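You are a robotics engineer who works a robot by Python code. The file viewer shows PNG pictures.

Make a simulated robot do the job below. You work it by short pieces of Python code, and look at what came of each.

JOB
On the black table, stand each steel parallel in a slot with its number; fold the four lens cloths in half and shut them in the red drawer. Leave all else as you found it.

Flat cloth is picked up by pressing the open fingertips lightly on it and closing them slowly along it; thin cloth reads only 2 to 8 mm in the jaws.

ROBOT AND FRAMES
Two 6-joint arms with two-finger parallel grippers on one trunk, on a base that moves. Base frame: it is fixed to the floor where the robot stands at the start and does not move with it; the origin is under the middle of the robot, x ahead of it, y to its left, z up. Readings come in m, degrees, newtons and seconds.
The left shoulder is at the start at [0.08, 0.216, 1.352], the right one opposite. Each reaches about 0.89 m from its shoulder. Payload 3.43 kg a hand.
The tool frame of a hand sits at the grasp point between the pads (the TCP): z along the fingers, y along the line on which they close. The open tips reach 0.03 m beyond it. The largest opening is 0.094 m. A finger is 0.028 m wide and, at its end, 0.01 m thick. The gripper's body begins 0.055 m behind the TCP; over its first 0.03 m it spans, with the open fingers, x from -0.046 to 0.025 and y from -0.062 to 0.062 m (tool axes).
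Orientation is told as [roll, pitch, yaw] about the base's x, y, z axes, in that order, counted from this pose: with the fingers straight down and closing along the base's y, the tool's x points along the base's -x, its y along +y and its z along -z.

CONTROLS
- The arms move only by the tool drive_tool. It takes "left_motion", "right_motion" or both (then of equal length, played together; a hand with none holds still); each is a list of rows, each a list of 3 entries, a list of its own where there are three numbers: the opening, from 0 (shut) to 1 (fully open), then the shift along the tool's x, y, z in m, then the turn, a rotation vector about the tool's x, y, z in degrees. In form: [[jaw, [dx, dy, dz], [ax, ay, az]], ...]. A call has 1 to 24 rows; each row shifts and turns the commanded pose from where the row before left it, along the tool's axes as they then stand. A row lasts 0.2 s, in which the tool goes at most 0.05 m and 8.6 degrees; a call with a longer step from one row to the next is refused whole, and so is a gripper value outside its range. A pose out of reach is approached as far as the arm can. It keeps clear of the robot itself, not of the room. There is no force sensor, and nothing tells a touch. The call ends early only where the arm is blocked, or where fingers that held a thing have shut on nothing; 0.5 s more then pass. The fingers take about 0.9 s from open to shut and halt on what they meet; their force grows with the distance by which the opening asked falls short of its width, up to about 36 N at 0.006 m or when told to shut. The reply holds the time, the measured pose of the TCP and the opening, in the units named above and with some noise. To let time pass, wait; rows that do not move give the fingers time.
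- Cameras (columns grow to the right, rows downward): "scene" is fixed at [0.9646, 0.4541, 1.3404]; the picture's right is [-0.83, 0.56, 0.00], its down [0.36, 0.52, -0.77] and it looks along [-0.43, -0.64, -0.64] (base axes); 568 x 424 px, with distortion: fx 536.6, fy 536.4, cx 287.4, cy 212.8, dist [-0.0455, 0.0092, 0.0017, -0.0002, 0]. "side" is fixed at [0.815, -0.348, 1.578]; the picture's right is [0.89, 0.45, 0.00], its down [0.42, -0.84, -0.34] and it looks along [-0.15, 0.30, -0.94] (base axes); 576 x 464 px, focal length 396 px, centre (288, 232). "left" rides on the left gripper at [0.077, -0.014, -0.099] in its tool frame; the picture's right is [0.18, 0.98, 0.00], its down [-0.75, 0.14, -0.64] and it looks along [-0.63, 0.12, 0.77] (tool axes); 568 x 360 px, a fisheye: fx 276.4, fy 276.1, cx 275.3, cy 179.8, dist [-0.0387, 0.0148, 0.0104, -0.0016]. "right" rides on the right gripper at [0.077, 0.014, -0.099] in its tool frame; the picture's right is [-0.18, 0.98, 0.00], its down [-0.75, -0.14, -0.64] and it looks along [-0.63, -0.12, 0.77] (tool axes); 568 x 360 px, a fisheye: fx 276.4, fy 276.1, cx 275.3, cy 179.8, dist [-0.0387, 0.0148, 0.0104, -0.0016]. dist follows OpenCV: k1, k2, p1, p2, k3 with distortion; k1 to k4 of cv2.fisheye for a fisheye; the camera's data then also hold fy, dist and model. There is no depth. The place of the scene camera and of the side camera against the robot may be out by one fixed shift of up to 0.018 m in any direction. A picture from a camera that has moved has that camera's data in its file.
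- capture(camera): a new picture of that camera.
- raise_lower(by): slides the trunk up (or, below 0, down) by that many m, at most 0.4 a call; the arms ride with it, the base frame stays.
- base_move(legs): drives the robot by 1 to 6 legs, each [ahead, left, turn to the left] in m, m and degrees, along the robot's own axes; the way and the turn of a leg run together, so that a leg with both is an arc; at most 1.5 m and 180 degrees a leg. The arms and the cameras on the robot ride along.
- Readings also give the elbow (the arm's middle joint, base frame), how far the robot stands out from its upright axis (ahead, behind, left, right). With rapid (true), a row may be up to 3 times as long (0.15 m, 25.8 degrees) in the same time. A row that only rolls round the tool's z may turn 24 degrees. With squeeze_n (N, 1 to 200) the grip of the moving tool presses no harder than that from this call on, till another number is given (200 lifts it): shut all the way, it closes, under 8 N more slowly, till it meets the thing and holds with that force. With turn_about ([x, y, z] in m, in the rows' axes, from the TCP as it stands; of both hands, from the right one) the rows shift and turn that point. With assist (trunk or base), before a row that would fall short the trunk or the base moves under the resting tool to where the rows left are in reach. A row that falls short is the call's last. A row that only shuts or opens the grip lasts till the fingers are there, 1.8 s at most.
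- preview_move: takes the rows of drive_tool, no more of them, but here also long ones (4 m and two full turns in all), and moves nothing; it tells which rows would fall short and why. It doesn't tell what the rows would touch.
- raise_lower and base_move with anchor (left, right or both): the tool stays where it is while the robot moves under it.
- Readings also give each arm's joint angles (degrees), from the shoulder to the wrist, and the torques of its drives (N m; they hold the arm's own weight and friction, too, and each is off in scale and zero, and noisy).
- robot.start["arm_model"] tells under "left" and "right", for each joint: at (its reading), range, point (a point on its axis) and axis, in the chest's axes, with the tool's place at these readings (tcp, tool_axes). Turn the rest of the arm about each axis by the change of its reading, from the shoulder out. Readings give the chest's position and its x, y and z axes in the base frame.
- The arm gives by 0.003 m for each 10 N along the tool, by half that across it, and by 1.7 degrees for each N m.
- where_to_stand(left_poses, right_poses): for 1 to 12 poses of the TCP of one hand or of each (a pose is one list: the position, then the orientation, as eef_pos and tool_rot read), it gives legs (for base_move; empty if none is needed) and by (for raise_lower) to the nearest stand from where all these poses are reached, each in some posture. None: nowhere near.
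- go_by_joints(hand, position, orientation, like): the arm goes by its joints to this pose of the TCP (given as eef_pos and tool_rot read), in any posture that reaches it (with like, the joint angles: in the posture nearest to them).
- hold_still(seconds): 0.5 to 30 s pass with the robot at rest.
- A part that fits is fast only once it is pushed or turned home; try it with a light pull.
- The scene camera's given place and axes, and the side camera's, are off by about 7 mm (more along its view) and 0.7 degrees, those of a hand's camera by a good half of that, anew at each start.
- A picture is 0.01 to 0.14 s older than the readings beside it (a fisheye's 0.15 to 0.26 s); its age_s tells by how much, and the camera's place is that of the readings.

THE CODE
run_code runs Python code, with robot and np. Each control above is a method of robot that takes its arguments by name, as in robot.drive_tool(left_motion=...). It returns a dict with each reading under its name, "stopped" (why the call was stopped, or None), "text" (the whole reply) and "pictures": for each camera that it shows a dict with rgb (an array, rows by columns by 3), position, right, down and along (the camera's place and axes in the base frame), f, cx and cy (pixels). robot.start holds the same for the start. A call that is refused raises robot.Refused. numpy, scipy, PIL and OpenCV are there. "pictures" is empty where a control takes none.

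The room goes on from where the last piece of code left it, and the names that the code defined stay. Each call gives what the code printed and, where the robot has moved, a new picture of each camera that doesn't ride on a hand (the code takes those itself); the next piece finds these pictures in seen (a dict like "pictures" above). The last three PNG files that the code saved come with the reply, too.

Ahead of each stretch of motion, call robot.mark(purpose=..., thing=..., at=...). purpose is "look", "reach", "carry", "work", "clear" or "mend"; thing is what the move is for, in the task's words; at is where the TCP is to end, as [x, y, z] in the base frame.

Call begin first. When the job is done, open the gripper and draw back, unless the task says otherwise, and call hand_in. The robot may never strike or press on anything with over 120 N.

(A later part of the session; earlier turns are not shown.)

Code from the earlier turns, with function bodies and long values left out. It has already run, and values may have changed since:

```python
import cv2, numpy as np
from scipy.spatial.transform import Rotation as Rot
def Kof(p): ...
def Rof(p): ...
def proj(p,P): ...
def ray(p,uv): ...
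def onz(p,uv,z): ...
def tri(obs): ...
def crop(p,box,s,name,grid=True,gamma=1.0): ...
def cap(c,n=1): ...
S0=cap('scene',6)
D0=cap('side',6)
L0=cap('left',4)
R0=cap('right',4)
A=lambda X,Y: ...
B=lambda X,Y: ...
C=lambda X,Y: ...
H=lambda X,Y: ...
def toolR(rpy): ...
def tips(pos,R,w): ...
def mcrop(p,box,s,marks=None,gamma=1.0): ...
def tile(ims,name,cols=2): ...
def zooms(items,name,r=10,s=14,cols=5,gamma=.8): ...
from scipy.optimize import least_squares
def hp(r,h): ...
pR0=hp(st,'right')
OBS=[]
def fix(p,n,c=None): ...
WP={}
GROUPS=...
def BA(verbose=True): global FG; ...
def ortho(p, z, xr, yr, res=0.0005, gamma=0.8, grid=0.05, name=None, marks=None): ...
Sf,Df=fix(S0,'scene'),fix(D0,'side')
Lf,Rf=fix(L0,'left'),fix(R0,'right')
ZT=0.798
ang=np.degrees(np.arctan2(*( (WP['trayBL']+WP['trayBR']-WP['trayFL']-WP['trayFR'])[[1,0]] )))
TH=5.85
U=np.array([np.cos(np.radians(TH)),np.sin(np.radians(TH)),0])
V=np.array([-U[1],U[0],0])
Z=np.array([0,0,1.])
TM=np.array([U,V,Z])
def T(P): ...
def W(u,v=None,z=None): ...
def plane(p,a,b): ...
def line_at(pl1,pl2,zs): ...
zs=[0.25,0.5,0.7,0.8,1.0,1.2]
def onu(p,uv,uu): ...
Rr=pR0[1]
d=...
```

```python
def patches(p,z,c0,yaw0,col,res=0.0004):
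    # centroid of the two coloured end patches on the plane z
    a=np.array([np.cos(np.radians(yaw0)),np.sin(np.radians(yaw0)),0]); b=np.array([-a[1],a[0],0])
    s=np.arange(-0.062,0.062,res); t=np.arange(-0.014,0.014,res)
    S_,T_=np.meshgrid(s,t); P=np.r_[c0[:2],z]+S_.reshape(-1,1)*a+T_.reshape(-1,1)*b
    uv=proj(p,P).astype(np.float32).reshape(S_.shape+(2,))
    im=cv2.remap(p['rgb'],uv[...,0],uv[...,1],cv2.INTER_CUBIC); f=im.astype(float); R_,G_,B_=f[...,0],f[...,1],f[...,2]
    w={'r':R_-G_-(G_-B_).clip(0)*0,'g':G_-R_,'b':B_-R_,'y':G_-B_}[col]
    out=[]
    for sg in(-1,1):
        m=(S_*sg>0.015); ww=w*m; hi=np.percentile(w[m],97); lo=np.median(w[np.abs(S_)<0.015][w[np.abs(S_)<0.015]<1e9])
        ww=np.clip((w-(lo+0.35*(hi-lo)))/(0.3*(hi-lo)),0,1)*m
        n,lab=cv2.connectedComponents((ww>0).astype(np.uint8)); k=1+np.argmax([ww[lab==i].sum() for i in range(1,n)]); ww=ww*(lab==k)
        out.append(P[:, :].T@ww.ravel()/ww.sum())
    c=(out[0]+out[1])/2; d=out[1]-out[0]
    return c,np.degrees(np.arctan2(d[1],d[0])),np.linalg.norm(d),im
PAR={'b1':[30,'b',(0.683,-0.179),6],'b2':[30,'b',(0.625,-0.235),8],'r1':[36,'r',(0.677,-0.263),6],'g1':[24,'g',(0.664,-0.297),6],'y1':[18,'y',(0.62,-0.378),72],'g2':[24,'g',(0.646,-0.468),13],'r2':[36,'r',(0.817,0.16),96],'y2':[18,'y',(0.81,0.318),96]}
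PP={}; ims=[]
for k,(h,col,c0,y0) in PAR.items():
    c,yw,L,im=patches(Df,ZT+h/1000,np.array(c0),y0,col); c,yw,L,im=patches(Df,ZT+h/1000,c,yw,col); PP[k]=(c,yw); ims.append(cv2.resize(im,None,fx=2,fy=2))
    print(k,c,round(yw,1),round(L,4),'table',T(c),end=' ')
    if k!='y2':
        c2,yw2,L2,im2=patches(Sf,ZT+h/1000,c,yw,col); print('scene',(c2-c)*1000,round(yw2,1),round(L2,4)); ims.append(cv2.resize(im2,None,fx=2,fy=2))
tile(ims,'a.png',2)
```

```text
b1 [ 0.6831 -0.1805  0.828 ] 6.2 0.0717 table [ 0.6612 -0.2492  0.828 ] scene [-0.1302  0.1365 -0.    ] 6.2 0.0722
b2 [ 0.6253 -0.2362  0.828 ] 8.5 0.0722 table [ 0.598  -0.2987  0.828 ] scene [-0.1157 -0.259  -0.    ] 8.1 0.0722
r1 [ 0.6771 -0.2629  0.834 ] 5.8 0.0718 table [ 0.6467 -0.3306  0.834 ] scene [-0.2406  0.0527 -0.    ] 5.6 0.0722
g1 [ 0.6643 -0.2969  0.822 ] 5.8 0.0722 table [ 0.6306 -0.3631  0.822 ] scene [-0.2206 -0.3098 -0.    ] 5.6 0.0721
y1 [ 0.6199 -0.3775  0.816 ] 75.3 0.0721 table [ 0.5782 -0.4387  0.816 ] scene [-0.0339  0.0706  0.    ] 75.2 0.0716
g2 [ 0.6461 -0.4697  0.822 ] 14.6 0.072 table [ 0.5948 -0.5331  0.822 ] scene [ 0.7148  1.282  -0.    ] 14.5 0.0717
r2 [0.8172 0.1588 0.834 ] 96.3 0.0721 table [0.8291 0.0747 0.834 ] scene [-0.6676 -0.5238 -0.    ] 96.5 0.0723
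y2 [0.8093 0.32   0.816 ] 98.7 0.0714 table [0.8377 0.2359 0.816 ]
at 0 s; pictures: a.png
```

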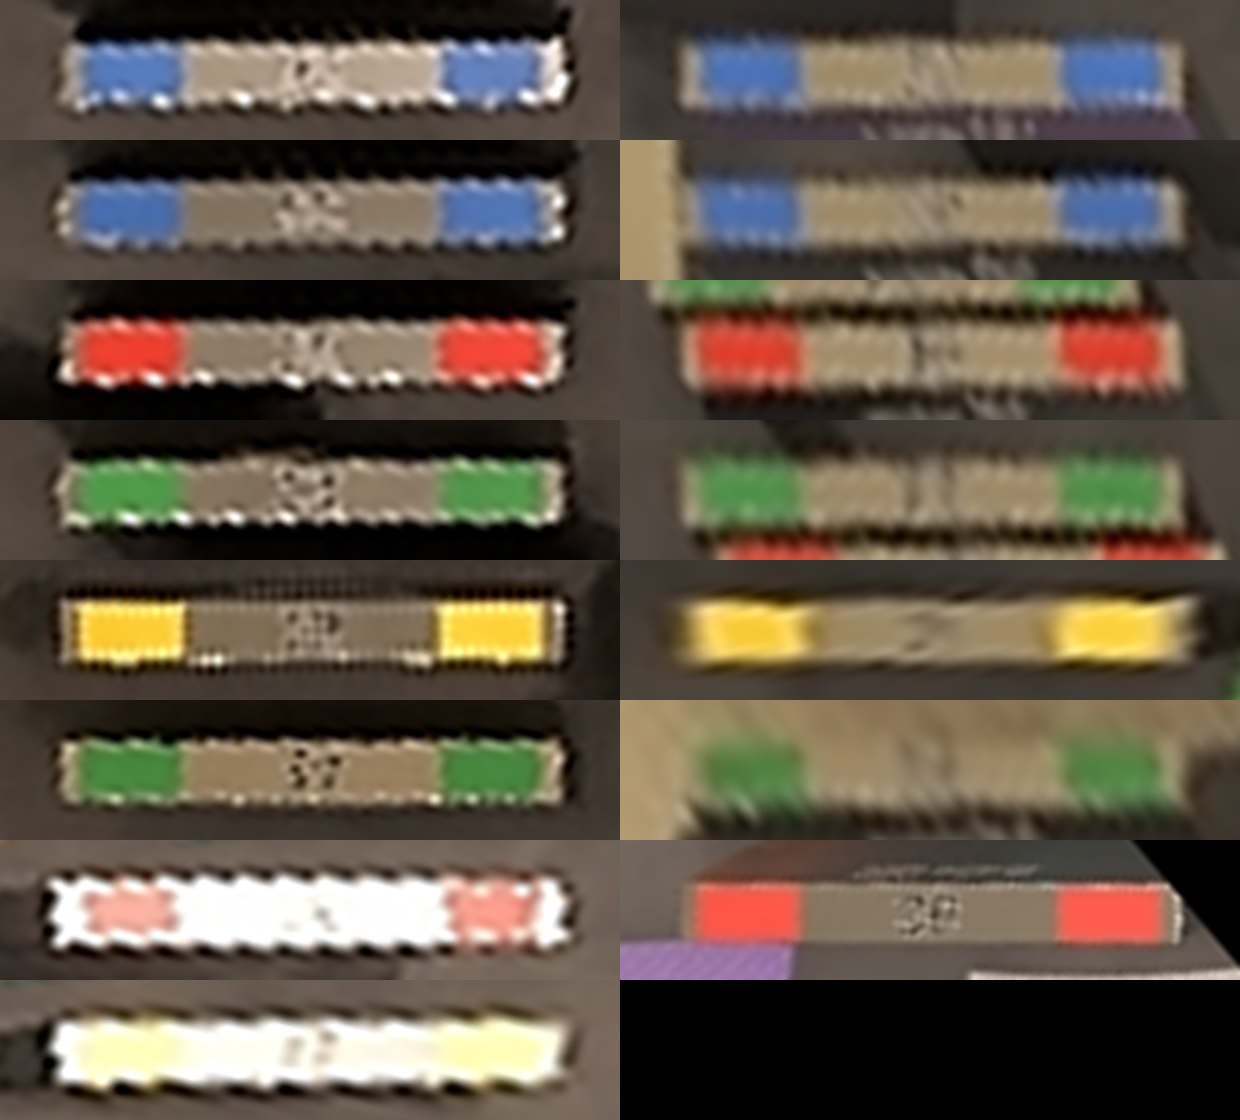

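```python
AM=robot.start['arm_model']
def fk(h,q,base=(0,0,0),zs=1.3514,full=False):
    m=AM[h]; R=np.eye(3); t=np.zeros(3); pts=[]
    for i in range(7):
        a=np.array(m['axis'][i]); p=np.array(m['point'][i]); pts.append(R@p+t)
        if np.linalg.norm(a)<.5: continue
        Ri=Rot.from_rotvec(a/np.linalg.norm(a)*np.radians(q[i]-m['at'][i])).as_matrix()
        t=R@(p-Ri@p)+t; R=R@Ri
    Rb=Rot.from_euler('z',base[2],degrees=True).as_matrix(); tb=np.array([base[0],base[1],zs])
    P=Rb@(R@np.array(m['tcp'])+t)+tb; RR=Rb@R@np.array(m['tool_axes']).T
    if full: return P,RR,[Rb@p+tb for p in pts]
    return P,RR
IDX=[0,1,3,4,5,6]
def ik(h,P,R,base,zs,q0=None):
    m=AM[h]; q0=np.array(m['at'] if q0 is None else q0,float); rg=np.array(m['range'])[IDX]
    def f(x):
        q=np.zeros(7); q[IDX]=x; p,r=fk(h,q,base,zs)
        return np.r_[p-P,0.2*Rot.from_matrix(r@R.T).as_rotvec()]
    s=least_squares(f,np.clip(q0[IDX],rg[:,0]+.01,rg[:,1]-.01),bounds=(rg[:,0],rg[:,1]),max_nfev=60,xtol=1e-6,ftol=1e-8)
    q=np.zeros(7); q[IDX]=s.x; return q,np.linalg.norm(s.fun)
def TR_(yaw=0,pitch=0,roll=0):
    # table-frame orientation: yaw from the table's u; pitch>0 points the fingers toward +u; roll>0 points them toward +v
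    return Rot.from_euler('z',TH,degrees=True).as_matrix()@Rot.from_euler('y',-pitch,degrees=True).as_matrix()@Rot.from_euler('x',roll,degrees=True).as_matrix()@Rot.from_euler('z',yaw,degrees=True).as_matrix()@np.diag([-1.,1,-1])
def bs(u,v,hd=0): p=W(u,v,0); return (p[0],p[1],TH+hd)
def chk(h,lst,base,zs):
    for lab,p,R in lst:
        q,e=ik(h,W(p),R,base,zs); el=T(fk(h,q,base,zs,True)[2][3])
        print('  %s %-8s err %.4f'%(h[0],lab,e),np.round(q[IDX]),'elbow',np.round(el,2))
sl=lambda i:(0.8225,-0.2875-0.031*i)
RL=[('b1',(0.661,-0.249,0.84),TR_()),('b2up',(0.598,-0.299,0.89),TR_(2)),('y1',(0.578,-0.439,0.84),TR_(69)),('y1up',(0.578,-0.439,0.89),TR_(69)),('g2',(0.595,-0.527,0.84),TR_(9,0,-12)),('s8',(*sl(7),0.85),TR_()),('s8up',(*sl(7),0.89),TR_()),('s2',(*sl(1),0.844),TR_()),('r2',(0.829,0.075,0.85),TR_(90))]
LL=[('y2',(0.838,0.236,0.843),TR_(-87)),('y2up',(0.838,0.236,0.89),TR_(-87)),('mid',(0.83,0.,0.89),TR_(-45)),('s1',(*sl(0),0.843),TR_())]
for b,zs in [(bs(0.31,-0.11),1.3514),(bs(0.31,-0.11),1.30),(bs(0.32,-0.11),1.33)]:
    print(b,zs); chk('right',RL,b,zs); chk('left',LL,b,zs)
r=robot.capture(camera='side'); print(r['text'])
```

```text
(np.float64(0.3195972540835907), np.float64(-0.07783055429732441), 5.85) 1.3514
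  r b1       err 0.0000 [ -16.  -11.  118.    0. -107.   16.] elbow [ 0.36 -0.33  0.99]
  r b2up     err 0.0000 [  -7.  -21.  135.   -0. -114.    5.] elbow [ 0.3  -0.34  1.  ]
  r y1       err 0.0000 [  31.  -21.  126.   -0. -105. -100.] elbow [ 0.31 -0.28  1.  ]
  r y1up     err 0.0000 [  31.  -19.  134.   -0. -114. -100.] elbow [ 0.32 -0.28  1.  ]
  r g2       err 0.0000 [ 38. -15. 120. -10. -98. -49.] elbow [ 0.35 -0.29  0.99]
  r s8       err 0.0000 [  22.   19.   84.   -0. -103.  -22.] elbow [ 0.53 -0.38  1.02]
  r s8up     err 0.0000 [  22.   20.   90.   -0. -110.  -22.] elbow [ 0.53 -0.39  1.02]
  r s2       err 0.0000 [  -1.   13.   92.   -0. -104.    1.] elbow [ 0.51 -0.32  1.01]
  r r2       err 0.0000 [-42.  45.  40.   0. -85. -48.] elbow [ 0.6  -0.14  1.12]
  l y2       err 0.0000 [  16.   18.   84.    0. -102. -103.] elbow [0.53 0.15 1.02]
  l y2up     err 0.0000 [  16.   19.   90.    0. -110. -103.] elbow [0.54 0.15 1.02]
  l mid      err 0.0000 [ -13.   17.   94.    0. -111.  -32.] elbow [0.53 0.07 1.02]
  l s1       err 0.0000 [-42.  42.  44.   0. -86.  42.] elbow [ 0.59 -0.08  1.11]
(np.float64(0.3195972540835907), np.float64(-0.07783055429732441), 5.85) 1.3
  r b1       err 0.0042 [ -16.  -10.  126.    0. -115.   16.] elbow [ 0.37 -0.33  0.94]
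  r b2up     err 0.0235 [  -7.  -23.  143.    0. -115.    5.] elbow [ 0.28 -0.34  0.95]
  r y1       err 0.0000 [  31.  -19.  134.   -0. -115. -100.] elbow [ 0.32 -0.28  0.95]
  r y1up     err 0.0249 [  31.  -21.  142.   -0. -115. -100.] elbow [ 0.31 -0.28  0.95]
  r g2       err 0.0000 [  38.  -13.  128.  -10. -108.  -50.] elbow [ 0.36 -0.3   0.94]
  r s8       err 0.0000 [  22.   20.   91.   -0. -112.  -22.] elbow [ 0.54 -0.39  0.97]
  r s8up     err 0.0111 [  22.   21.   97.   -0. -115.  -22.] elbow [ 0.54 -0.39  0.97]
  r s2       err 0.0000 [  -1.   14.   99.   -0. -113.    1.] elbow [ 0.52 -0.32  0.96]
  r r2       err 0.0000 [-42.  43.  52.   0. -96. -48.] elbow [ 0.59 -0.14  1.06]
  l y2       err 0.0000 [  16.   20.   91.    0. -111. -103.] elbow [0.54 0.15 0.97]
  l y2up     err 0.0115 [  16.   21.   97.    0. -115. -103.] elbow [0.55 0.15 0.97]
  l mid      err 0.0154 [ -13.   18.  100.    0. -115.  -32.] elbow [0.53 0.07 0.97]
  l s1       err 0.0000 [-42.  41.  55.   0. -96.  42.] elbow [ 0.59 -0.07  1.05]
(np.float64(0.329545175501208), np.float64(-0.0768113097393739), 5.85) 1.33
  r b1       err 0.0000 [ -16.  -12.  122.    0. -111.   16.] elbow [ 0.36 -0.34  0.97]
  r b2up     err 0.0068 [  -8.  -23.  140.   -0. -115.    6.] elbow [ 0.29 -0.34  0.98]
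  r y1       err 0.0000 [  32.  -22.  130.   -0. -108. -101.] elbow [ 0.31 -0.27  0.98]
  r y1up     err 0.0085 [  32.  -21.  138.   -0. -115. -101.] elbow [ 0.32 -0.27  0.98]
  r g2       err 0.0000 [  39.  -15.  125.   -9. -101.  -51.] elbow [ 0.35 -0.29  0.97]
  r s8       err 0.0000 [  23.   18.   90.   -0. -107.  -23.] elbow [ 0.53 -0.38  1.  ]
  r s8up     err 0.0000 [  23.   19.   95.   -0. -114.  -23.] elbow [ 0.54 -0.39  1.  ]
  r s2       err 0.0000 [  -1.   12.   97.   -0. -109.    1.] elbow [ 0.51 -0.32  0.98]
  r r2       err 0.0000 [-43.  42.  50.   0. -91. -47.] elbow [ 0.6  -0.14  1.08]
  l y2       err 0.0000 [  17.   17.   89.    0. -106. -104.] elbow [0.54 0.15 0.99]
  l y2up     err 0.0000 [  17.   19.   95.    0. -114. -104.] elbow [0.55 0.15 1.  ]
  l mid      err 0.0003 [ -14.   17.   98.    0. -115.  -31.] elbow [0.54 0.07 0.99]
  l s1       err 0.0000 [-43.  39.  53.   0. -92.  43.] elbow [ 0.59 -0.07  1.07]
taken
at 0 s; pictures: none, as the robot has not moved
```

```python
from scipy.spatial.transform import Slerp
STATE=dict(robot.start); CMD={h:hp(STATE,h) for h in('left','right')}; JAW={'left':0.094,'right':0.094}
def upd(r):
    global STATE
    STATE=r
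    return r
def rpy(R): return Rot.from_matrix(R@np.diag([-1.,1,-1])).as_euler('xyz',degrees=True)
def trpy(R): return Rot.from_matrix(TM@R@np.diag([-1.,1,-1])).as_euler('xyz',degrees=True)
def rep(r=None):
    r=r or STATE
    print('t',r['time_s'],'stopped',r['stopped'],'base',T(np.r_[r['robot x, y, heading'][:2],0])[:2],round(r['robot x, y, heading'][2]-TH,2),'chest z',r['chest position'][2])
    for h in('left','right'):
        P,R=hp(r,h); print(' ',h,T(P),np.round(trpy(R),1),'w',r[h+'_gripper_width'],'q',np.round(np.array(r[h+'_joint angles'])[IDX]),'err mm',np.round(T(P-CMD[h][0])*1000,1))
def dense(P0,R0,wps,n=40):
    # wps: (P, R or None, blend radius); corners are rounded
    Ps=[np.array(P0)]+[np.array(w[0],float) for w in wps]; Rs=[R0]
    for w in wps: Rs.append(Rs[-1] if w[1] is None else w[1])
    K=len(wps); L=[max(np.linalg.norm(Ps[i+1]-Ps[i]),1e-9) for i in range(K)]
    sl_=Slerp(np.arange(K+1),Rot.from_matrix(np.array(Rs)))
    s=np.linspace(0,K,K*n+1); P=np.array([np.interp(s,np.arange(K+1),np.array(Ps)[:,j]) for j in range(3)]).T
    for i in range(1,K):
        b=wps[i-1][2] if len(wps[i-1])>2 else 0.02
        a0=min(b/L[i-1],.5); a1=min(b/L[i],.5)
        if a0<=0 or a1<=0: continue
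        A0=Ps[i]+(Ps[i-1]-Ps[i])*a0; A1=Ps[i]+(Ps[i+1]-Ps[i])*a1
        m=(s>i-a0)&(s<i+a1); t=np.where(s[m]<i,.5*(s[m]-i+a0)/a0,.5+.5*(s[m]-i)/a1)[:,None]
        P[m]=(1-t)**2*A0+2*t*(1-t)*Ps[i]+t**2*A1
    return s,P,sl_(s)
def plan(spec,v=0.2,w=38.,acc=0.5,vs=None):
    # spec: {hand:(wps,jaws)}; jaws: one opening in m, or one for each leg; both hands pass their waypoints together
    D={h:dense(*CMD[h],sp[0]) for h,sp in spec.items()}; s=list(D.values())[0][0]; K=int(round(s[-1]))
    leg=np.minimum(((s[1:]+s[:-1])/2).astype(int),K-1)
    dl=np.zeros(len(s)-1)
    for h,(s_,P,R) in D.items():
        dl=np.maximum(dl,np.linalg.norm(np.diff(P,axis=0),axis=1)); dl=np.maximum(dl,np.degrees((R[:-1].inv()*R[1:]).magnitude())*v/w)
    dl=np.maximum(dl,1e-7); vm=np.full(len(s),v)
    if vs is not None: vm=np.array([vs[k] or v for k in np.r_[leg,leg[-1]]])
    vm=vm.copy(); vm[0]=min(vm[0],0.03); vm[-1]=min(vm[-1],0.02)
    for i in range(len(dl)): vm[i+1]=min(vm[i+1],np.sqrt(vm[i]**2+2*acc*dl[i]))
    for i in range(len(dl)-1,-1,-1): vm[i]=min(vm[i],np.sqrt(vm[i+1]**2+2*acc*dl[i]))
    t=np.r_[0,np.cumsum(2*dl/(vm[1:]+vm[:-1]))]; N=max(1,int(np.ceil(t[-1]/0.2))); sk=np.interp(np.arange(1,N+1)*t[-1]/N,t,s)
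    out={}
    for h,(s_,P,R) in D.items():
        Pk=np.array([np.interp(sk,s,P[:,j]) for j in range(3)]).T; Rk=Slerp(s,R)(np.clip(sk,0,s[-1])).as_matrix(); jw=spec[h][1]
        jw=JAW[h] if jw is None else jw
        J=[jw if np.isscalar(jw) else jw[min(int(x-1e-6),K-1)] for x in sk]
        out[h]=list(zip(Pk,Rk,J))
    return out
def rows(h,seq):
    P,R=CMD[h]; o=[]
    for p,r,j in seq:
        o.append([float(np.clip(j/0.094,0,1)),[float(x) for x in R.T@(p-P)],[float(x) for x in np.degrees(Rot.from_matrix(R.T@r).as_rotvec())]]); P,R=p,r
    return o
def play(pl,preview=False,quiet=False,**kw):
    N=len(list(pl.values())[0])
    if preview:
        k=int(np.ceil(N/24)); ix=sorted(set(list(range(k-1,N,k))+[N-1]))[-24:]
        r=robot.preview_move(**{h+'_motion':rows(h,[q[i] for i in ix]) for h,q in pl.items()}); print(N,'rows:',r['text']); return r
    for a in range(0,N,24):
        r=robot.drive_tool(**{h+'_motion':rows(h,q[a:a+24]) for h,q in pl.items()},**kw); upd(r)
        for h,q in pl.items():
            p,R,j=q[a:a+24][-1]; CMD[h]=(p,R); JAW[h]=j
        if r['stopped']:
            print('STOPPED',r['text']); sync(); raise RuntimeError('stopped')
    if not quiet: rep()
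    return r
def sync(hs=('left','right')):
    for h in hs: CMD[h]=hp(STATE,h)
def go(h,wps,jaw=None,preview=False,**kw):
    pk={k:kw.pop(k) for k in('v','w','acc','vs') if k in kw}
    return play(plan({h:(wps,jaw)},**pk),preview,**kw)
def grip(js,n=1,**kw):
    return play({h:[(CMD[h][0],CMD[h][1],j)]*n for h,j in js.items()},**kw)
def mark(p,t,at): robot.mark(purpose=p,thing=t,at=[float(x) for x in at])
def silhouette(p,base,zs,qs,im=None):
    im=p['rgb'].copy() if im is None else im
    for h,q in qs.items():
        P,R,pt=fk(h,q,base,zs,True); segs=[(pt[1],pt[3],.05),(pt[3],pt[5],.045),(pt[5],P-R[:,2]*.08,.05),(P-R[:,2]*.08,P+R[:,2]*.03,.02)]
        for a,b,r in segs:
            for t in np.linspace(0,1,8):
                X=a+(b-a)*t; dpt=(X-p['position'])@p['along']
                if dpt>0.05:
                    u=proj(p,X)[0]
                    if np.abs(u).max()<3000: cv2.circle(im,(int(u[0]),int(u[1])),int(p['f']*r/dpt),(255,0,0) if h=='left' else (0,255,0),1)
    return im
# slots: profile of the tray in table axes
def tortho(p,z,ur,vr,res=0.0005,gamma=.8,grid=0.02,name=None,marks=None):
    q=dict(p); q['position']=T(p['position'])
    for k in('right','down','along'): q[k]=T(p[k])
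    return ortho(q,z,ur,vr,res,gamma,grid,name,marks)
im=tortho(Df,0.813,(0.73,0.90),(-0.54,-0.25),0.00025,gamma=1,grid=None).astype(float).mean(2)
us=0.90-np.arange(im.shape[0])*0.00025; vs_=-0.25-np.arange(im.shape[1])*0.00025
import matplotlib
```

```text
Traceback (most recent call last):
  File "code13", line 94, in <module>
    import matplotlib
ModuleNotFoundError: No module named 'matplotlib'
at 0 s; pictures: none, as the robot has not moved
```

```python
g=im[(us>0.78)&(us<0.865)].mean(0)
dg=np.gradient(g)
for i in range(8):
    c=-0.2875-0.031*i; m1=(vs_>c+0.004)&(vs_<c+0.012); m2=(vs_<c-0.004)&(vs_>c-0.012)
    a=vs_[m1][np.argmin(dg[m1])]; b=vs_[m2][np.argmax(dg[m2])]
    gu=im[:,(vs_>c-0.004)&(vs_<c+0.005)].mean(1); du=np.gradient(gu)
    n1=(us>0.868)&(us<0.88); n2=(us>0.766)&(us<0.777)
    f_=us[n1][np.argmin(du[n1])]; n_=us[n2][np.argmax(du[n2])]
    print(i+1,'v %.4f w %.4f u %.4f len %.4f'%((a+b)/2,a-b,(f_+n_)/2,f_-n_))
B1=bs(0.30,-0.11)
ims=[]
for lp,lR in [((0.838,0.236,0.89),TR_(-87)),((0.72,0.27,0.90),TR_(-60))]:
    qs={'left':ik('left',W(lp),lR,B1,1.3514)[0],'right':ik('right',W(*sl(5),0.87),TR_(),B1,1.3514)[0]}
    ims+=[silhouette(Sf,B1,1.3514,qs),silhouette(Df,B1,1.3514,qs)]
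tile(ims,'a.png')
chk('right',RL[-1:],B1,1.3514); chk('left',LL,B1,1.3514)
tile([mcrop(S0,(55,205,165,275),12,gamma=1.2)],'b.png',1)
```

```text
1 v -0.2881 w 0.0162 u 0.8200 len 0.1040
2 v -0.3191 w 0.0162 u 0.8201 len 0.1038
3 v -0.3500 w 0.0160 u 0.8200 len 0.1035
4 v -0.3808 w 0.0155 u 0.8205 len 0.1030
5 v -0.4118 w 0.0155 u 0.8203 len 0.1030
6 v -0.4427 w 0.0155 u 0.8196 len 0.1038
7 v -0.4736 w 0.0153 u 0.8201 len 0.1028
8 v -0.5046 w 0.0152 u 0.8200 len 0.1030
  r r2       err 0.0000 [-42.  47.  35.   0. -82. -48.] elbow [ 0.6  -0.13  1.13]
  l y2       err 0.0000 [  16.   20.   81.    0. -101. -103.] elbow [0.53 0.15 1.02]
  l y2up     err 0.0000 [  16.   21.   88.    0. -109. -103.] elbow [0.54 0.15 1.03]
  l mid      err 0.0000 [ -13.   19.   91.    0. -110.  -32.] elbow [0.53 0.07 1.02]
  l s1       err 0.0000 [-42.  44.  39.   0. -84.  42.] elbow [ 0.59 -0.08  1.12]
at 0 s; pictures: a.png, b.png
```

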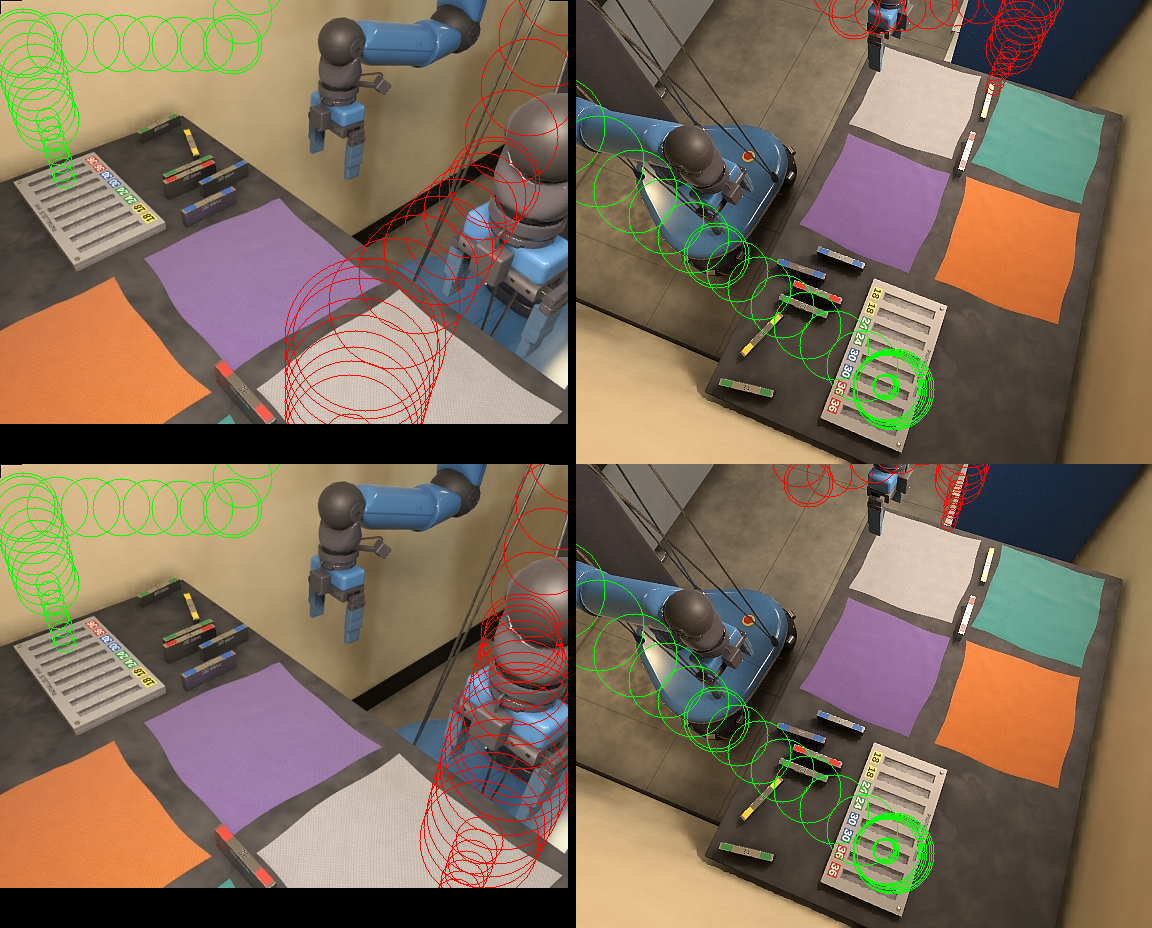

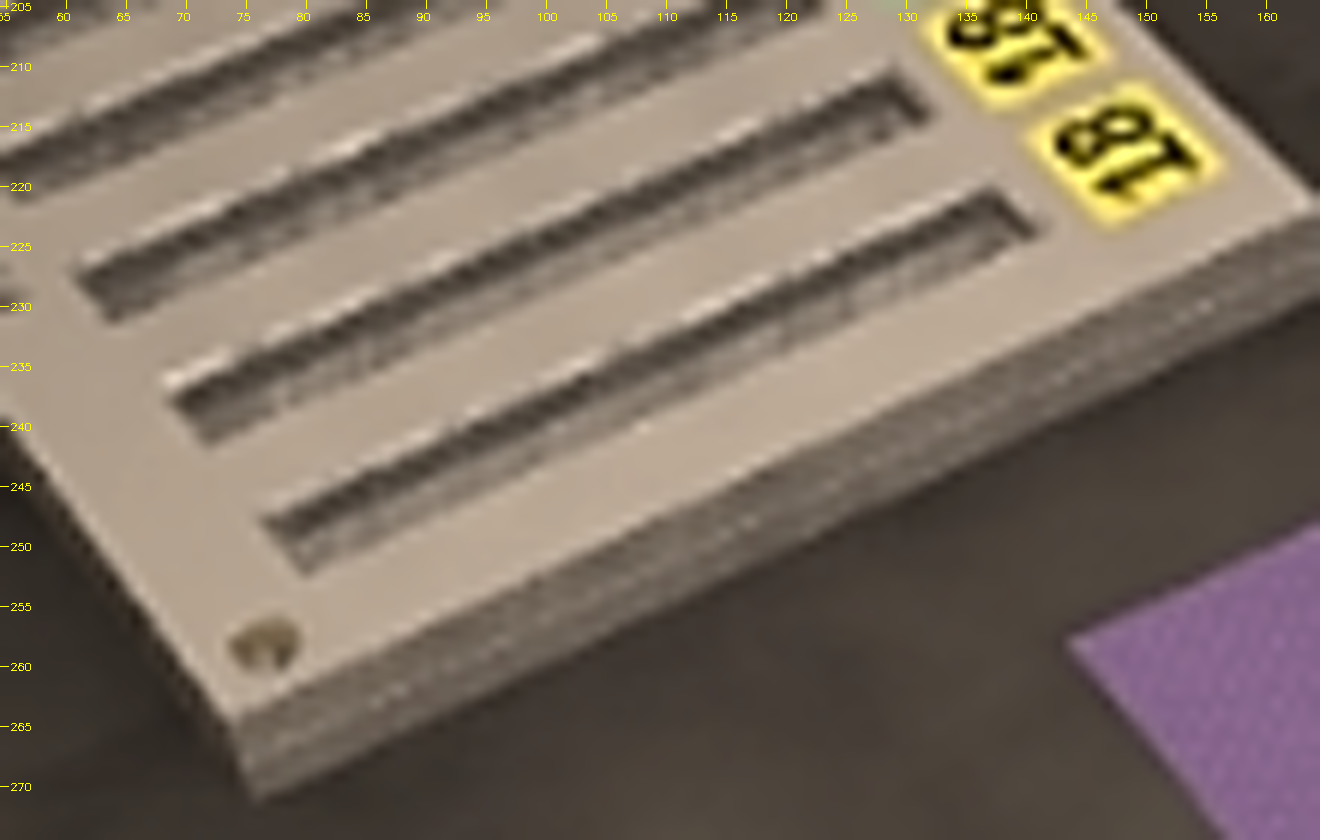

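```python
sl=lambda i:(0.8200,-0.2881-0.03093*(i-1))
def basepose(r=None):
    r=r or STATE; c=np.array(r['chest position']); ax=np.array(r['chest axes'])[0]
    return (c[0],c[1],np.degrees(np.arctan2(ax[1],ax[0])))
def Rz(a): return Rot.from_euler('z',a,degrees=True).as_matrix()
def carry_to(P,R,b_from,b_to):
    M=Rz(b_to[2]-b_from[2]); return M@(P-np.r_[b_from[:2],0])+np.r_[b_to[:2],0],M@R
b0=basepose(); print(b0)
PR,RR=carry_to(np.r_[PP['b1'][0][:2],0.885],TR_(PP['b1'][1]-TH),B1,b0)
PL,RL_=carry_to(np.r_[PP['y2'][0][:2],0.895],TR_(PP['y2'][1]-180-TH),B1,b0)
print(PR,PL)
pl=plan({'right':([(PR,RR)],0.03),'left':([(PL,RL_)],0.03)})
play(pl,preview=True)
for zs in (1.3514,1.365):
    chk('right',[('b1up',(0.661,-0.249,0.885),TR_()),('b1up',(0.661,-0.249,0.895),TR_()),('mid',(0.72,-0.33,0.895),TR_()),('r2',(0.829,0.075,0.852),TR_(90))],B1,zs)
```

```text
(np.float64(0.0003), np.float64(-0.0), np.float64(0.0))
[ 0.3615 -0.1392  0.885 ] [0.538  0.3459 0.895 ]
14 rows: every row is in reach
  r b1up     err 0.0010 [ -15.   -8.  123.    0. -115.   15.] elbow [ 0.37 -0.33  0.99]
  r b1up     err 0.0064 [ -15.   -8.  125.    0. -115.   15.] elbow [ 0.37 -0.33  0.99]
  r mid      err 0.0057 [   1.   -0.  117.   -0. -115.   -1.] elbow [ 0.41 -0.33  0.99]
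  r r2       err 0.0000 [-42.  47.  36.   0. -83. -48.] elbow [ 0.6  -0.13  1.13]
  r b1up     err 0.0000 [ -15.   -8.  121.    0. -113.   15.] elbow [ 0.36 -0.33  1.  ]
  r b1up     err 0.0000 [ -15.   -8.  122.    0. -115.   15.] elbow [ 0.37 -0.33  1.  ]
  r mid      err 0.0000 [   1.   -0.  115.   -0. -114.   -1.] elbow [ 0.42 -0.33  1.  ]
  r r2       err 0.0000 [-42.  49.  30.   0. -79. -48.] elbow [ 0.6  -0.13  1.16]
at 0 s; pictures: scene, side
```

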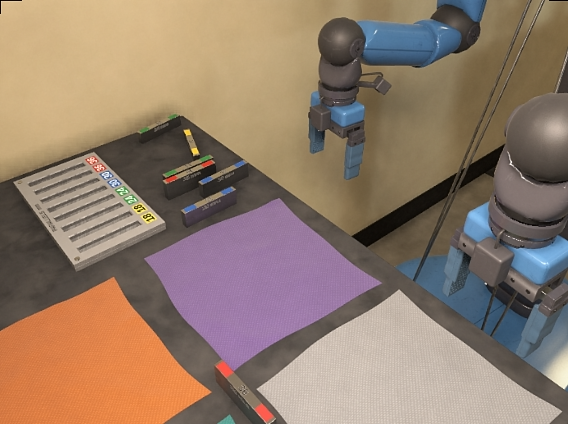

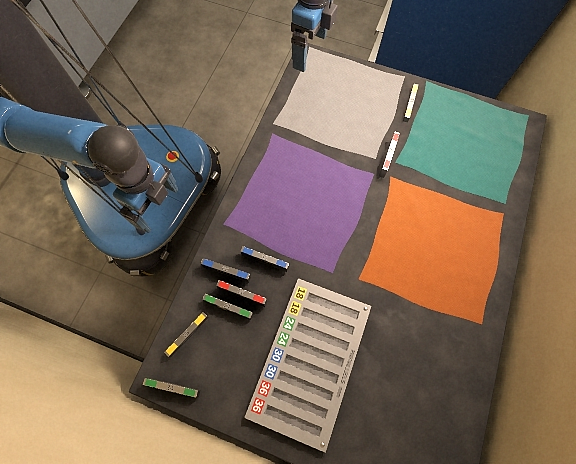

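```python
mark('reach','steel parallel 30',np.r_[PP['b1'][0][:2],0.885])
play(pl)
R1=cap('right',4); L1=cap('left',4); S1=cap('scene',4); D1=cap('side',4); st1=STATE
tile([mcrop(R1,(0,0,568,360),2,gamma=.7)],'a.png',1); tile([mcrop(L1,(0,0,568,360),2,gamma=.8)],'b.png',1)
print(STATE['text'])
```

```text
t 3.5 stopped None base [-0.0022  0.0022] -5.95 chest z 1.3514
  left [0.5707 0.2886 0.8947] [ -0.2  -0.1 -92.7] w 0.0304 q [  16.   21.   89.    0. -110. -103.] err mm [ 0.2 -0.6 -0.3]
  right [ 0.3456 -0.1759  0.8842] [ 0.  -0.1 -5.3] w 0.0305 q [ -15.   -8.  123.    0. -115.   14.] err mm [ 0.2 -0.7 -0.8]
time_s: 3.5
left_eef_pos: [0.5383, 0.3453, 0.8947]
left_tool_rot: [-0.2, -0.1, -86.9]
left_gripper_width: 0.0304
left_joint angles: [15.8, 21.2, 0.0, 88.6, 0.1, -110.0, -102.7]
left_joint torques: [-0.68, 14.08, -0.58, 7.51, -0.22, -0.04, -0.21]
left_elbow: [0.239, 0.261, 1.027]
right_eef_pos: [0.3617, -0.1398, 0.8842]
right_tool_rot: [0.0, -0.1, 0.5]
right_gripper_width: 0.0305
right_joint angles: [-15.1, -7.7, 0.0, 122.9, 0.0, -115.1, 14.5]
right_joint torques: [-0.12, 8.88, -0.08, 6.5, -0.02, -0.01, 0.0]
right_elbow: [0.069, -0.219, 0.987]
left joints allow a turn about the tool's z of: [70.0, -270.0]
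right joints allow a turn about the tool's z of: [150.0, -180.0]
trunk travel left (down, up): [-0.683, 0.157]
robot x, y, heading: [-0.0024, 0.002, -0.1]
stands out: [0.59, 0.33, 0.45, 0.3]
chest position: [0.0002, 0.0001, 1.3514]
chest axes: [[1.0, 0.0, -0.0002], [0.0, 1.0, 0.0], [0.0002, 0.0, 1.0]]
at 4 s; pictures: scene, side, a.png, b.png
```

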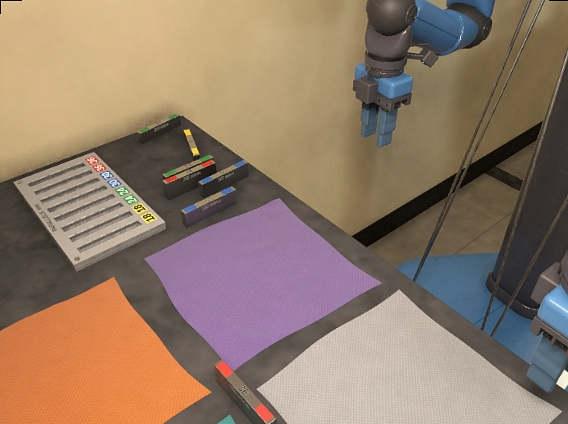

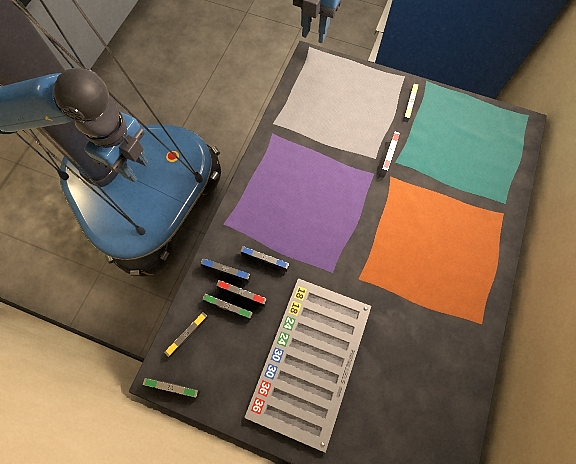

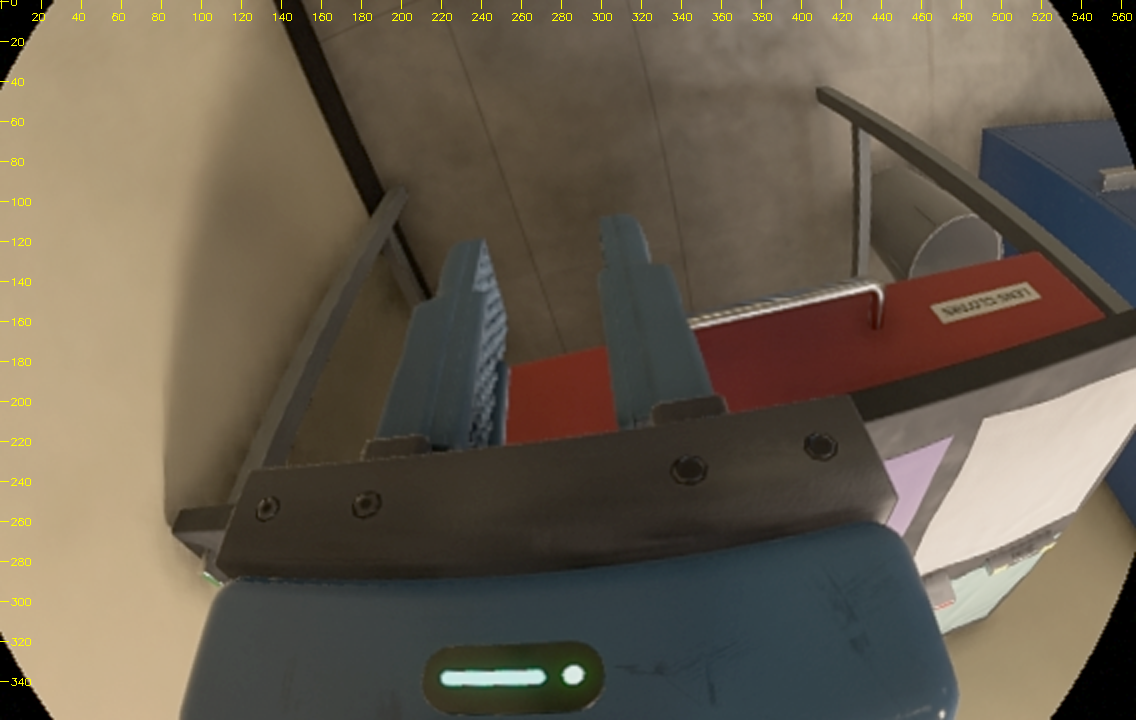

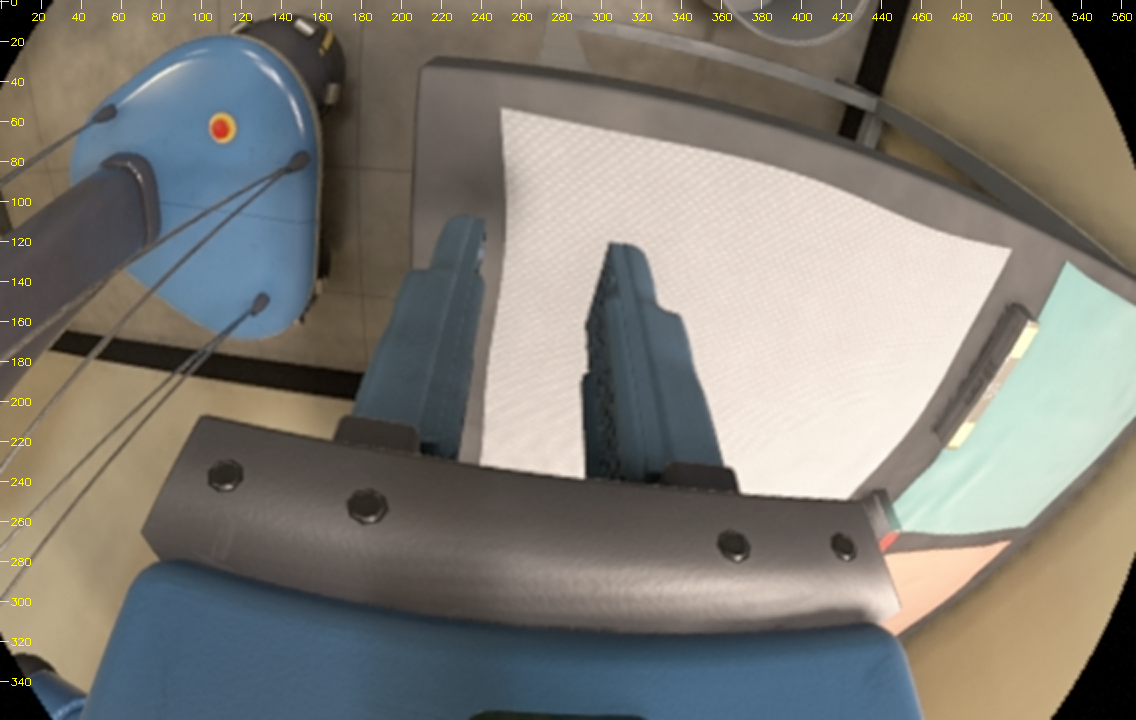

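```python
pL1=hp(st1,'left'); pR1=hp(st1,'right')
oL1={'whFL':(249.5,53.5),'whBL':(504.5,123.5),'tealFL':(532.5,130),'tabFL':(211,33)}
oR1={'purpFL':(475.5,217.5),'whFR':(491,208.5),'post':(437.5,162.5),'drBL':(517.5,125),'legL':(408,45)}
oD1={'whBL':C(615,139),'tealFL':C(679,152),'whFL':(308.4,45.9),'tabFL':(301,41)}
TL=np.array(list(tips(*pL1,.0304).values())); TR=np.array(list(tips(*pR1,.0305).values()))
zooms([(k,L1,v) for k,v in oL1.items()]+[(k,R1,v) for k,v in oR1.items()]+[(k,D1,v) for k,v in oD1.items()]+[('post0',R0,(487.5,143)),('drBL0',R0,(559,106))],'a.png')
f=lambda p,n,P:proj(fix(p,n),P)
tile([mcrop(L1,(205,95,335,175),5,f(L1,'left',TL),.7),mcrop(R1,(205,95,335,175),5,f(R1,'right',TR),.7),mcrop(S1,(350,115,405,155),12,f(S1,'scene',TR),.8),mcrop(D1,(105,140,160,180),12,f(D1,'side',TR),.8),mcrop(S1,(513,358,568,398),12,f(S1,'scene',TL),.8),mcrop(D1,(290,10,345,50),12,f(D1,'side',TL),.8)],'b.png')
L1f=fix(L1,'left')
print('anchors',tri([(L1f,(148.5,79.5)),(Df,(197.5,176.5))]),tri([(L1f,(129,151)),(Df,(140,231))]))
print(line_at(plane(L1f,(140,84),(0,236)),plane(Df,(195,172),(12,0)),zs:=[.5,.7,.8,1.]),line_at(plane(L1f,(140,84),(60,134)),plane(Df,(195,172),(73,0)),zs))
```

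```text
anchors (array([0.2189, 0.1111, 0.279 ]), [0.0001, 0.0001]) (array([ 0.1467, -0.1631,  0.2781]), [0.0039, 0.0039])
[[0.1732 0.0826 0.5   ]
 [0.1329 0.0509 0.7   ]
 [0.1128 0.0351 0.8   ]
 [0.0725 0.0034 1.    ]] [[0.1696 0.1128 0.5   ]
 [0.1233 0.1131 0.7   ]
 [0.1002 0.1132 0.8   ]
 [0.0539 0.1135 1.    ]]
at 4 s; pictures: a.png, b.png
```

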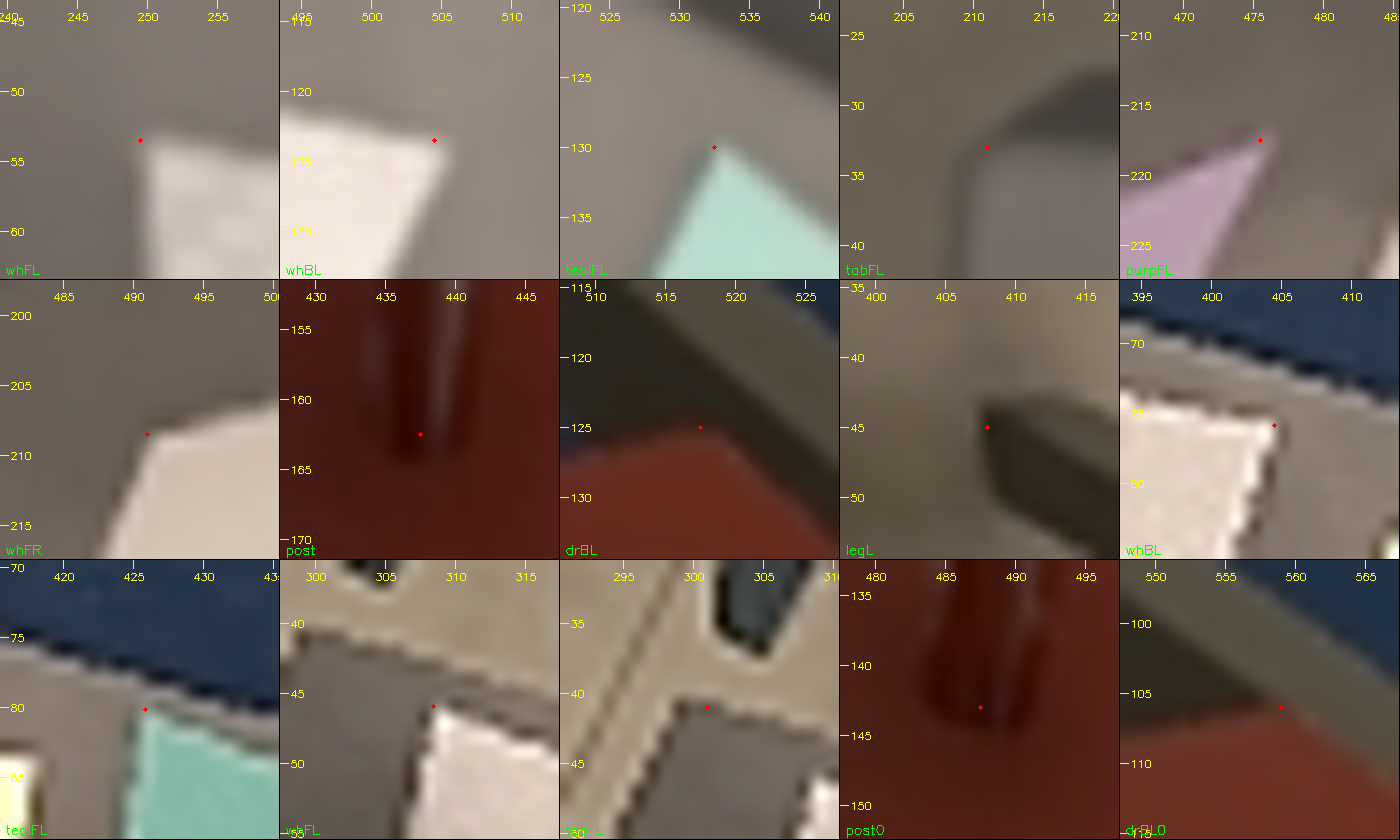

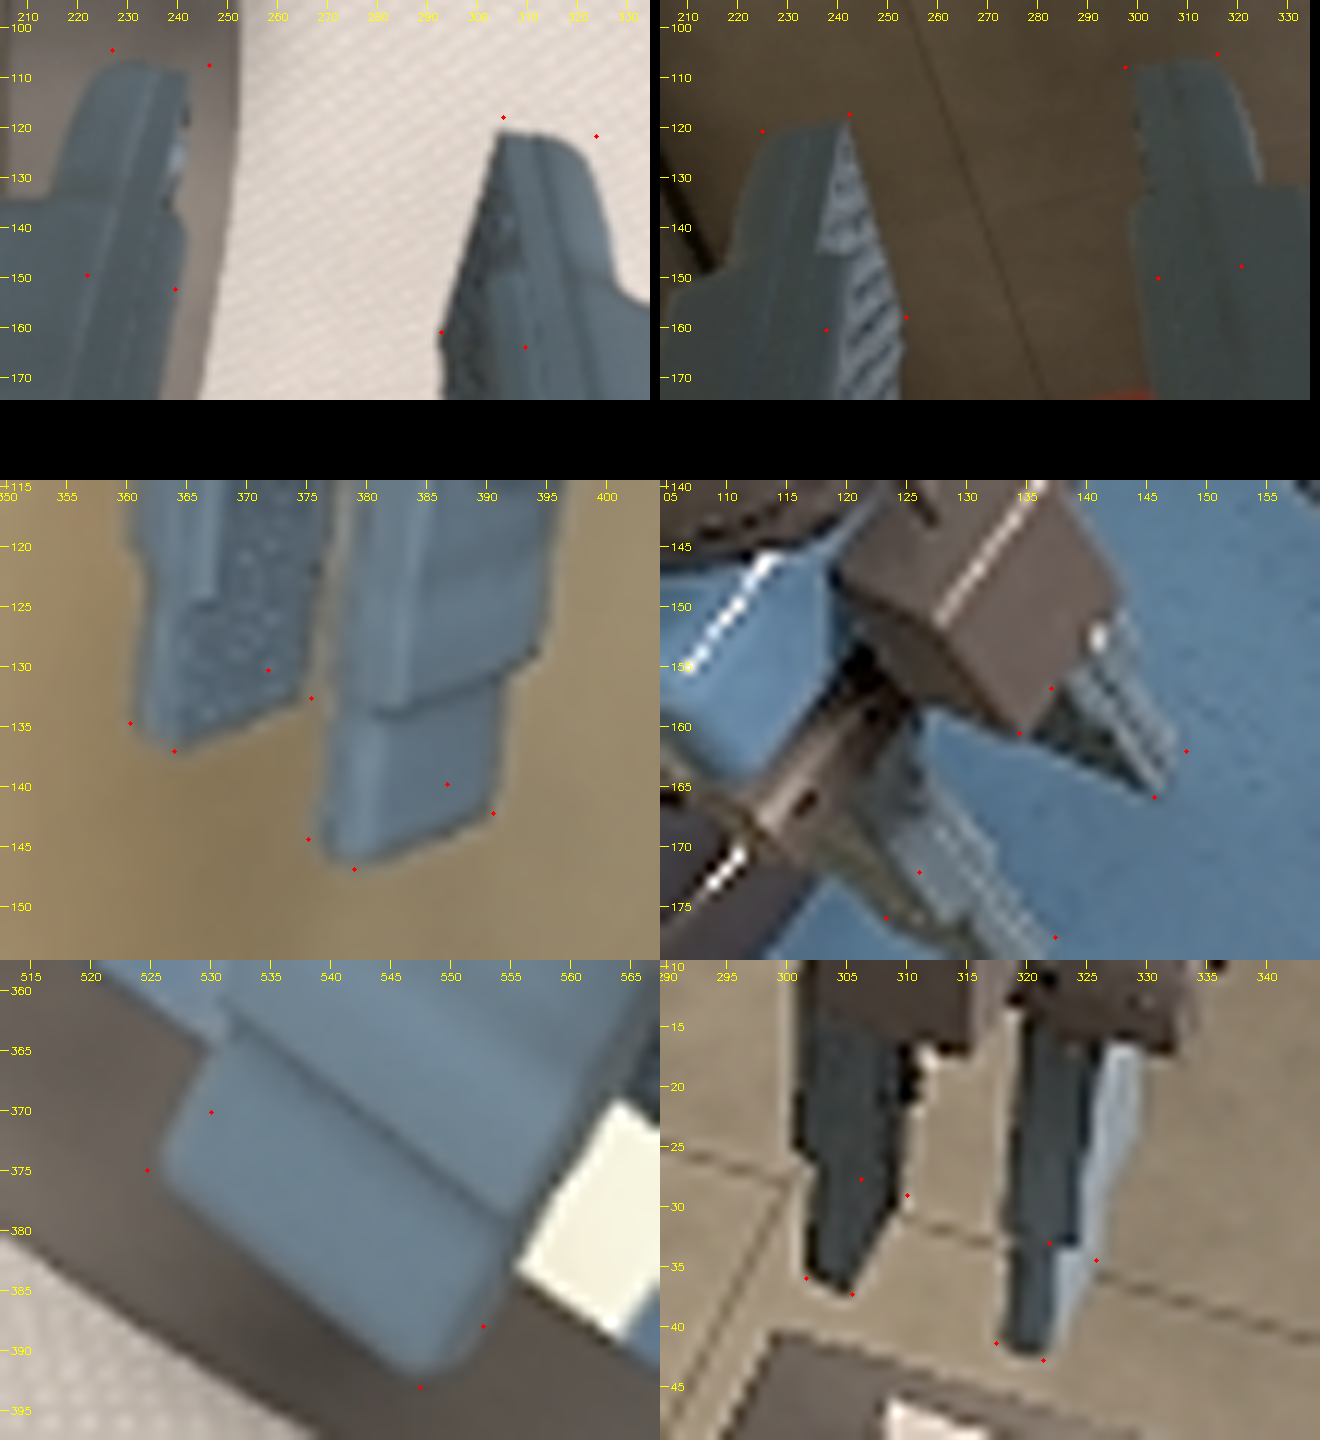

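```python
for k,v in {'whFL':(249.8,53.2),'whBL':(505.9,123.7),'tealFL':(532.9,129.2)}.items(): OBS.append(('left',L1,'w',k,v,.6))
for k,v in {'purpFL':(476.6,216.7),'whFR':(491.2,208.5),'post':(437.4,162),'drBL':(518.3,125)}.items(): OBS.append(('right',R1,'w',k,v,.7))
for k,v in {'post':(487.5,142),'drBL':(559,106)}.items(): OBS.append(('right',R0,'w',k,v,.8))
for k,v in {'whBL':(404.9,75.9),'tealFL':(425.8,79.9)}.items(): OBS.append(('side',D1,'w',k,v,.4))
for n,p,pose,sy,sx,wd,uv,sg in [('left',L1,pL1,-1,1,.0304,(242.2,108.8),.6),('left',L1,pL1,1,1,.0304,(303.8,120.6),.6),('right',R1,pR1,-1,1,.0305,(241.7,118.5),.6),('right',R1,pR1,1,1,.0305,(298.7,107.8),.7),
   ('scene',S1,pR1,-1,-1,.0305,(364,137.3),.7),('scene',S1,pR1,-1,1,.0305,(375,132.6),.7),('side',D1,pR1,1,-1,.0305,(145.5,165.8),.6),('side',D1,pL1,-1,-1,.0304,(305.3,37.6),.6)]:
    OBS.append((n,p,'t',(pose,sy,sx,wd),uv,sg))
GROUPS['cloth']+=['whBL','tealFL']
BA()
Sf,Df,Lf,Rf,L1f,R1f=fix(S0,'scene'),fix(D0,'side'),fix(L0,'left'),fix(R0,'right'),fix(L1,'left'),fix(R1,'right')
print('post',T(WP['post']),'drBL',T(WP['drBL']))
X,e=tri([(Rf,(489,117)),(R1f,(437,143))]); print('handle corner',T(X),e)
print('legs',T(onz(R1f,[(408,44),(200,92)],0)))
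```

```text
scene [  5.1816 -11.8121 -21.3558] [-0.2516  0.0383  0.2448]
side [  2.2806  11.2357 -10.4559] [-0.2581 -0.2413  0.2261]
left [3.7178 0.977  4.0229] [-0.1201 -0.0965  0.6988]
right [-0.0708  2.1893 -5.6935] [ 0.0325 -0.2394 -0.0525]
FG [0.0135 0.0007 0.0301] cost 29.21571917917766
drBL [0.51   0.2945 0.6542] [ 4.9466 10.7852  7.6939]
orFL [0.8383 0.1198 0.7997] [0.7834 0.8998 0.8962]
orFR [ 0.8683 -0.1285  0.7996] [0.8415 1.1301 0.8935]
post [0.5284 0.074  0.7041] [4.3912 4.6087 5.3527]
purpBR [ 0.8177 -0.1395  0.7997] [0.8063 1.0875 0.8818]
purpFL [0.5524 0.1001 0.7996] [0.4822 0.5774 0.7973]
purpFR [ 0.5657 -0.1497  0.7999] [0.825  0.9521 0.8852]
scrL [ 0.9036 -0.1787  0.8138] [0.903  1.2523 1.3148]
scrR [ 0.9294 -0.4292  0.813 ] [1.102  1.5601 1.6135]
tealFL [0.818  0.4066 0.7996] [1.1678 0.8934 0.8829]
tealFR [0.8352 0.1561 0.7996] [0.7733 0.8436 0.8944]
trayBL [ 0.9114 -0.1685  0.8133] [0.9015 1.2057 1.1401]
trayBR [ 0.9398 -0.4376  0.8132] [1.1156 1.5424 1.2394]
trayFL [ 0.7598 -0.1836  0.813 ] [0.8424 1.1028 1.1532]
trayFR [ 0.7876 -0.4522  0.8133] [1.0682 1.4556 1.2148]
whBL [0.7678 0.3944 0.7996] [1.0622 0.8009 0.8775]
whBR [0.7929 0.1458 0.7995] [0.7213 0.7721 0.8898]
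whFL [0.5157 0.371  0.7998] [0.391  0.4119 0.816 ]
whFR [0.5411 0.1223 0.7998] [0.4698 0.5553 0.8047]
res left (-1, 1, 0.094) [-0.5864  1.0127]
res left (1, -1, 0.094) [-1.316   0.2355]
res right (-1, -1, 0.094) [-0.1517 -1.1083]
res left (-1, 1, 0.0304) [ 1.736  -0.1928]
res left (1, 1, 0.0304) [ 1.2809 -1.0908]
post [0.5332 0.0198 0.7041] drBL [0.5373 0.241  0.6542]
handle corner [0.4957 0.0142 0.7055] [0.001, 0.001]
legs [[ 0.5617  0.2919  0.    ]
 [ 0.5613 -0.5364  0.    ]]
at 4 s; pictures: none, as the robot has not moved
```

```python
def drive_to(b,**kw):
    c=basepose(); dth=b[2]-c[2]; d=Rz(-c[2]-dth/2)@np.array([b[0]-c[0],b[1]-c[1],0])
    r=upd(robot.base_move(legs=[[float(d[0]),float(d[1]),float(dth)]],**kw)); sync(); rep(); print('chest',T(np.r_[basepose()[:2],0]),basepose()[2]-TH); return r
r=drive_to(B1)
R2=cap('right',4); L2=cap('left',4); S2=cap('scene',4); D2=cap('side',4); st2=STATE
tile([mcrop(R2,(0,0,568,360),2,gamma=.8)],'a.png',1); tile([mcrop(L2,(0,0,568,360),2,gamma=.8)],'b.png',1)
```

```text
t 6.9 stopped None base [ 0.2978 -0.1089] -0.65 chest z 1.3514
  left [0.84   0.2303 0.8948] [  0.   -0.2 -87.8] w 0.0304 q [  16.   21.   89.    0. -110. -103.] err mm [0. 0. 0.]
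  right [ 0.6598 -0.2538  0.8847] [-0.  -0.1  0.1] w 0.0305 q [ -15.   -8.  123.    0. -115.   15.] err mm [0. 0. 0.]
chest [ 0.2994 -0.1112  0.    ] -0.4449753751088066
at 7 s; pictures: scene, side, a.png, b.png
```

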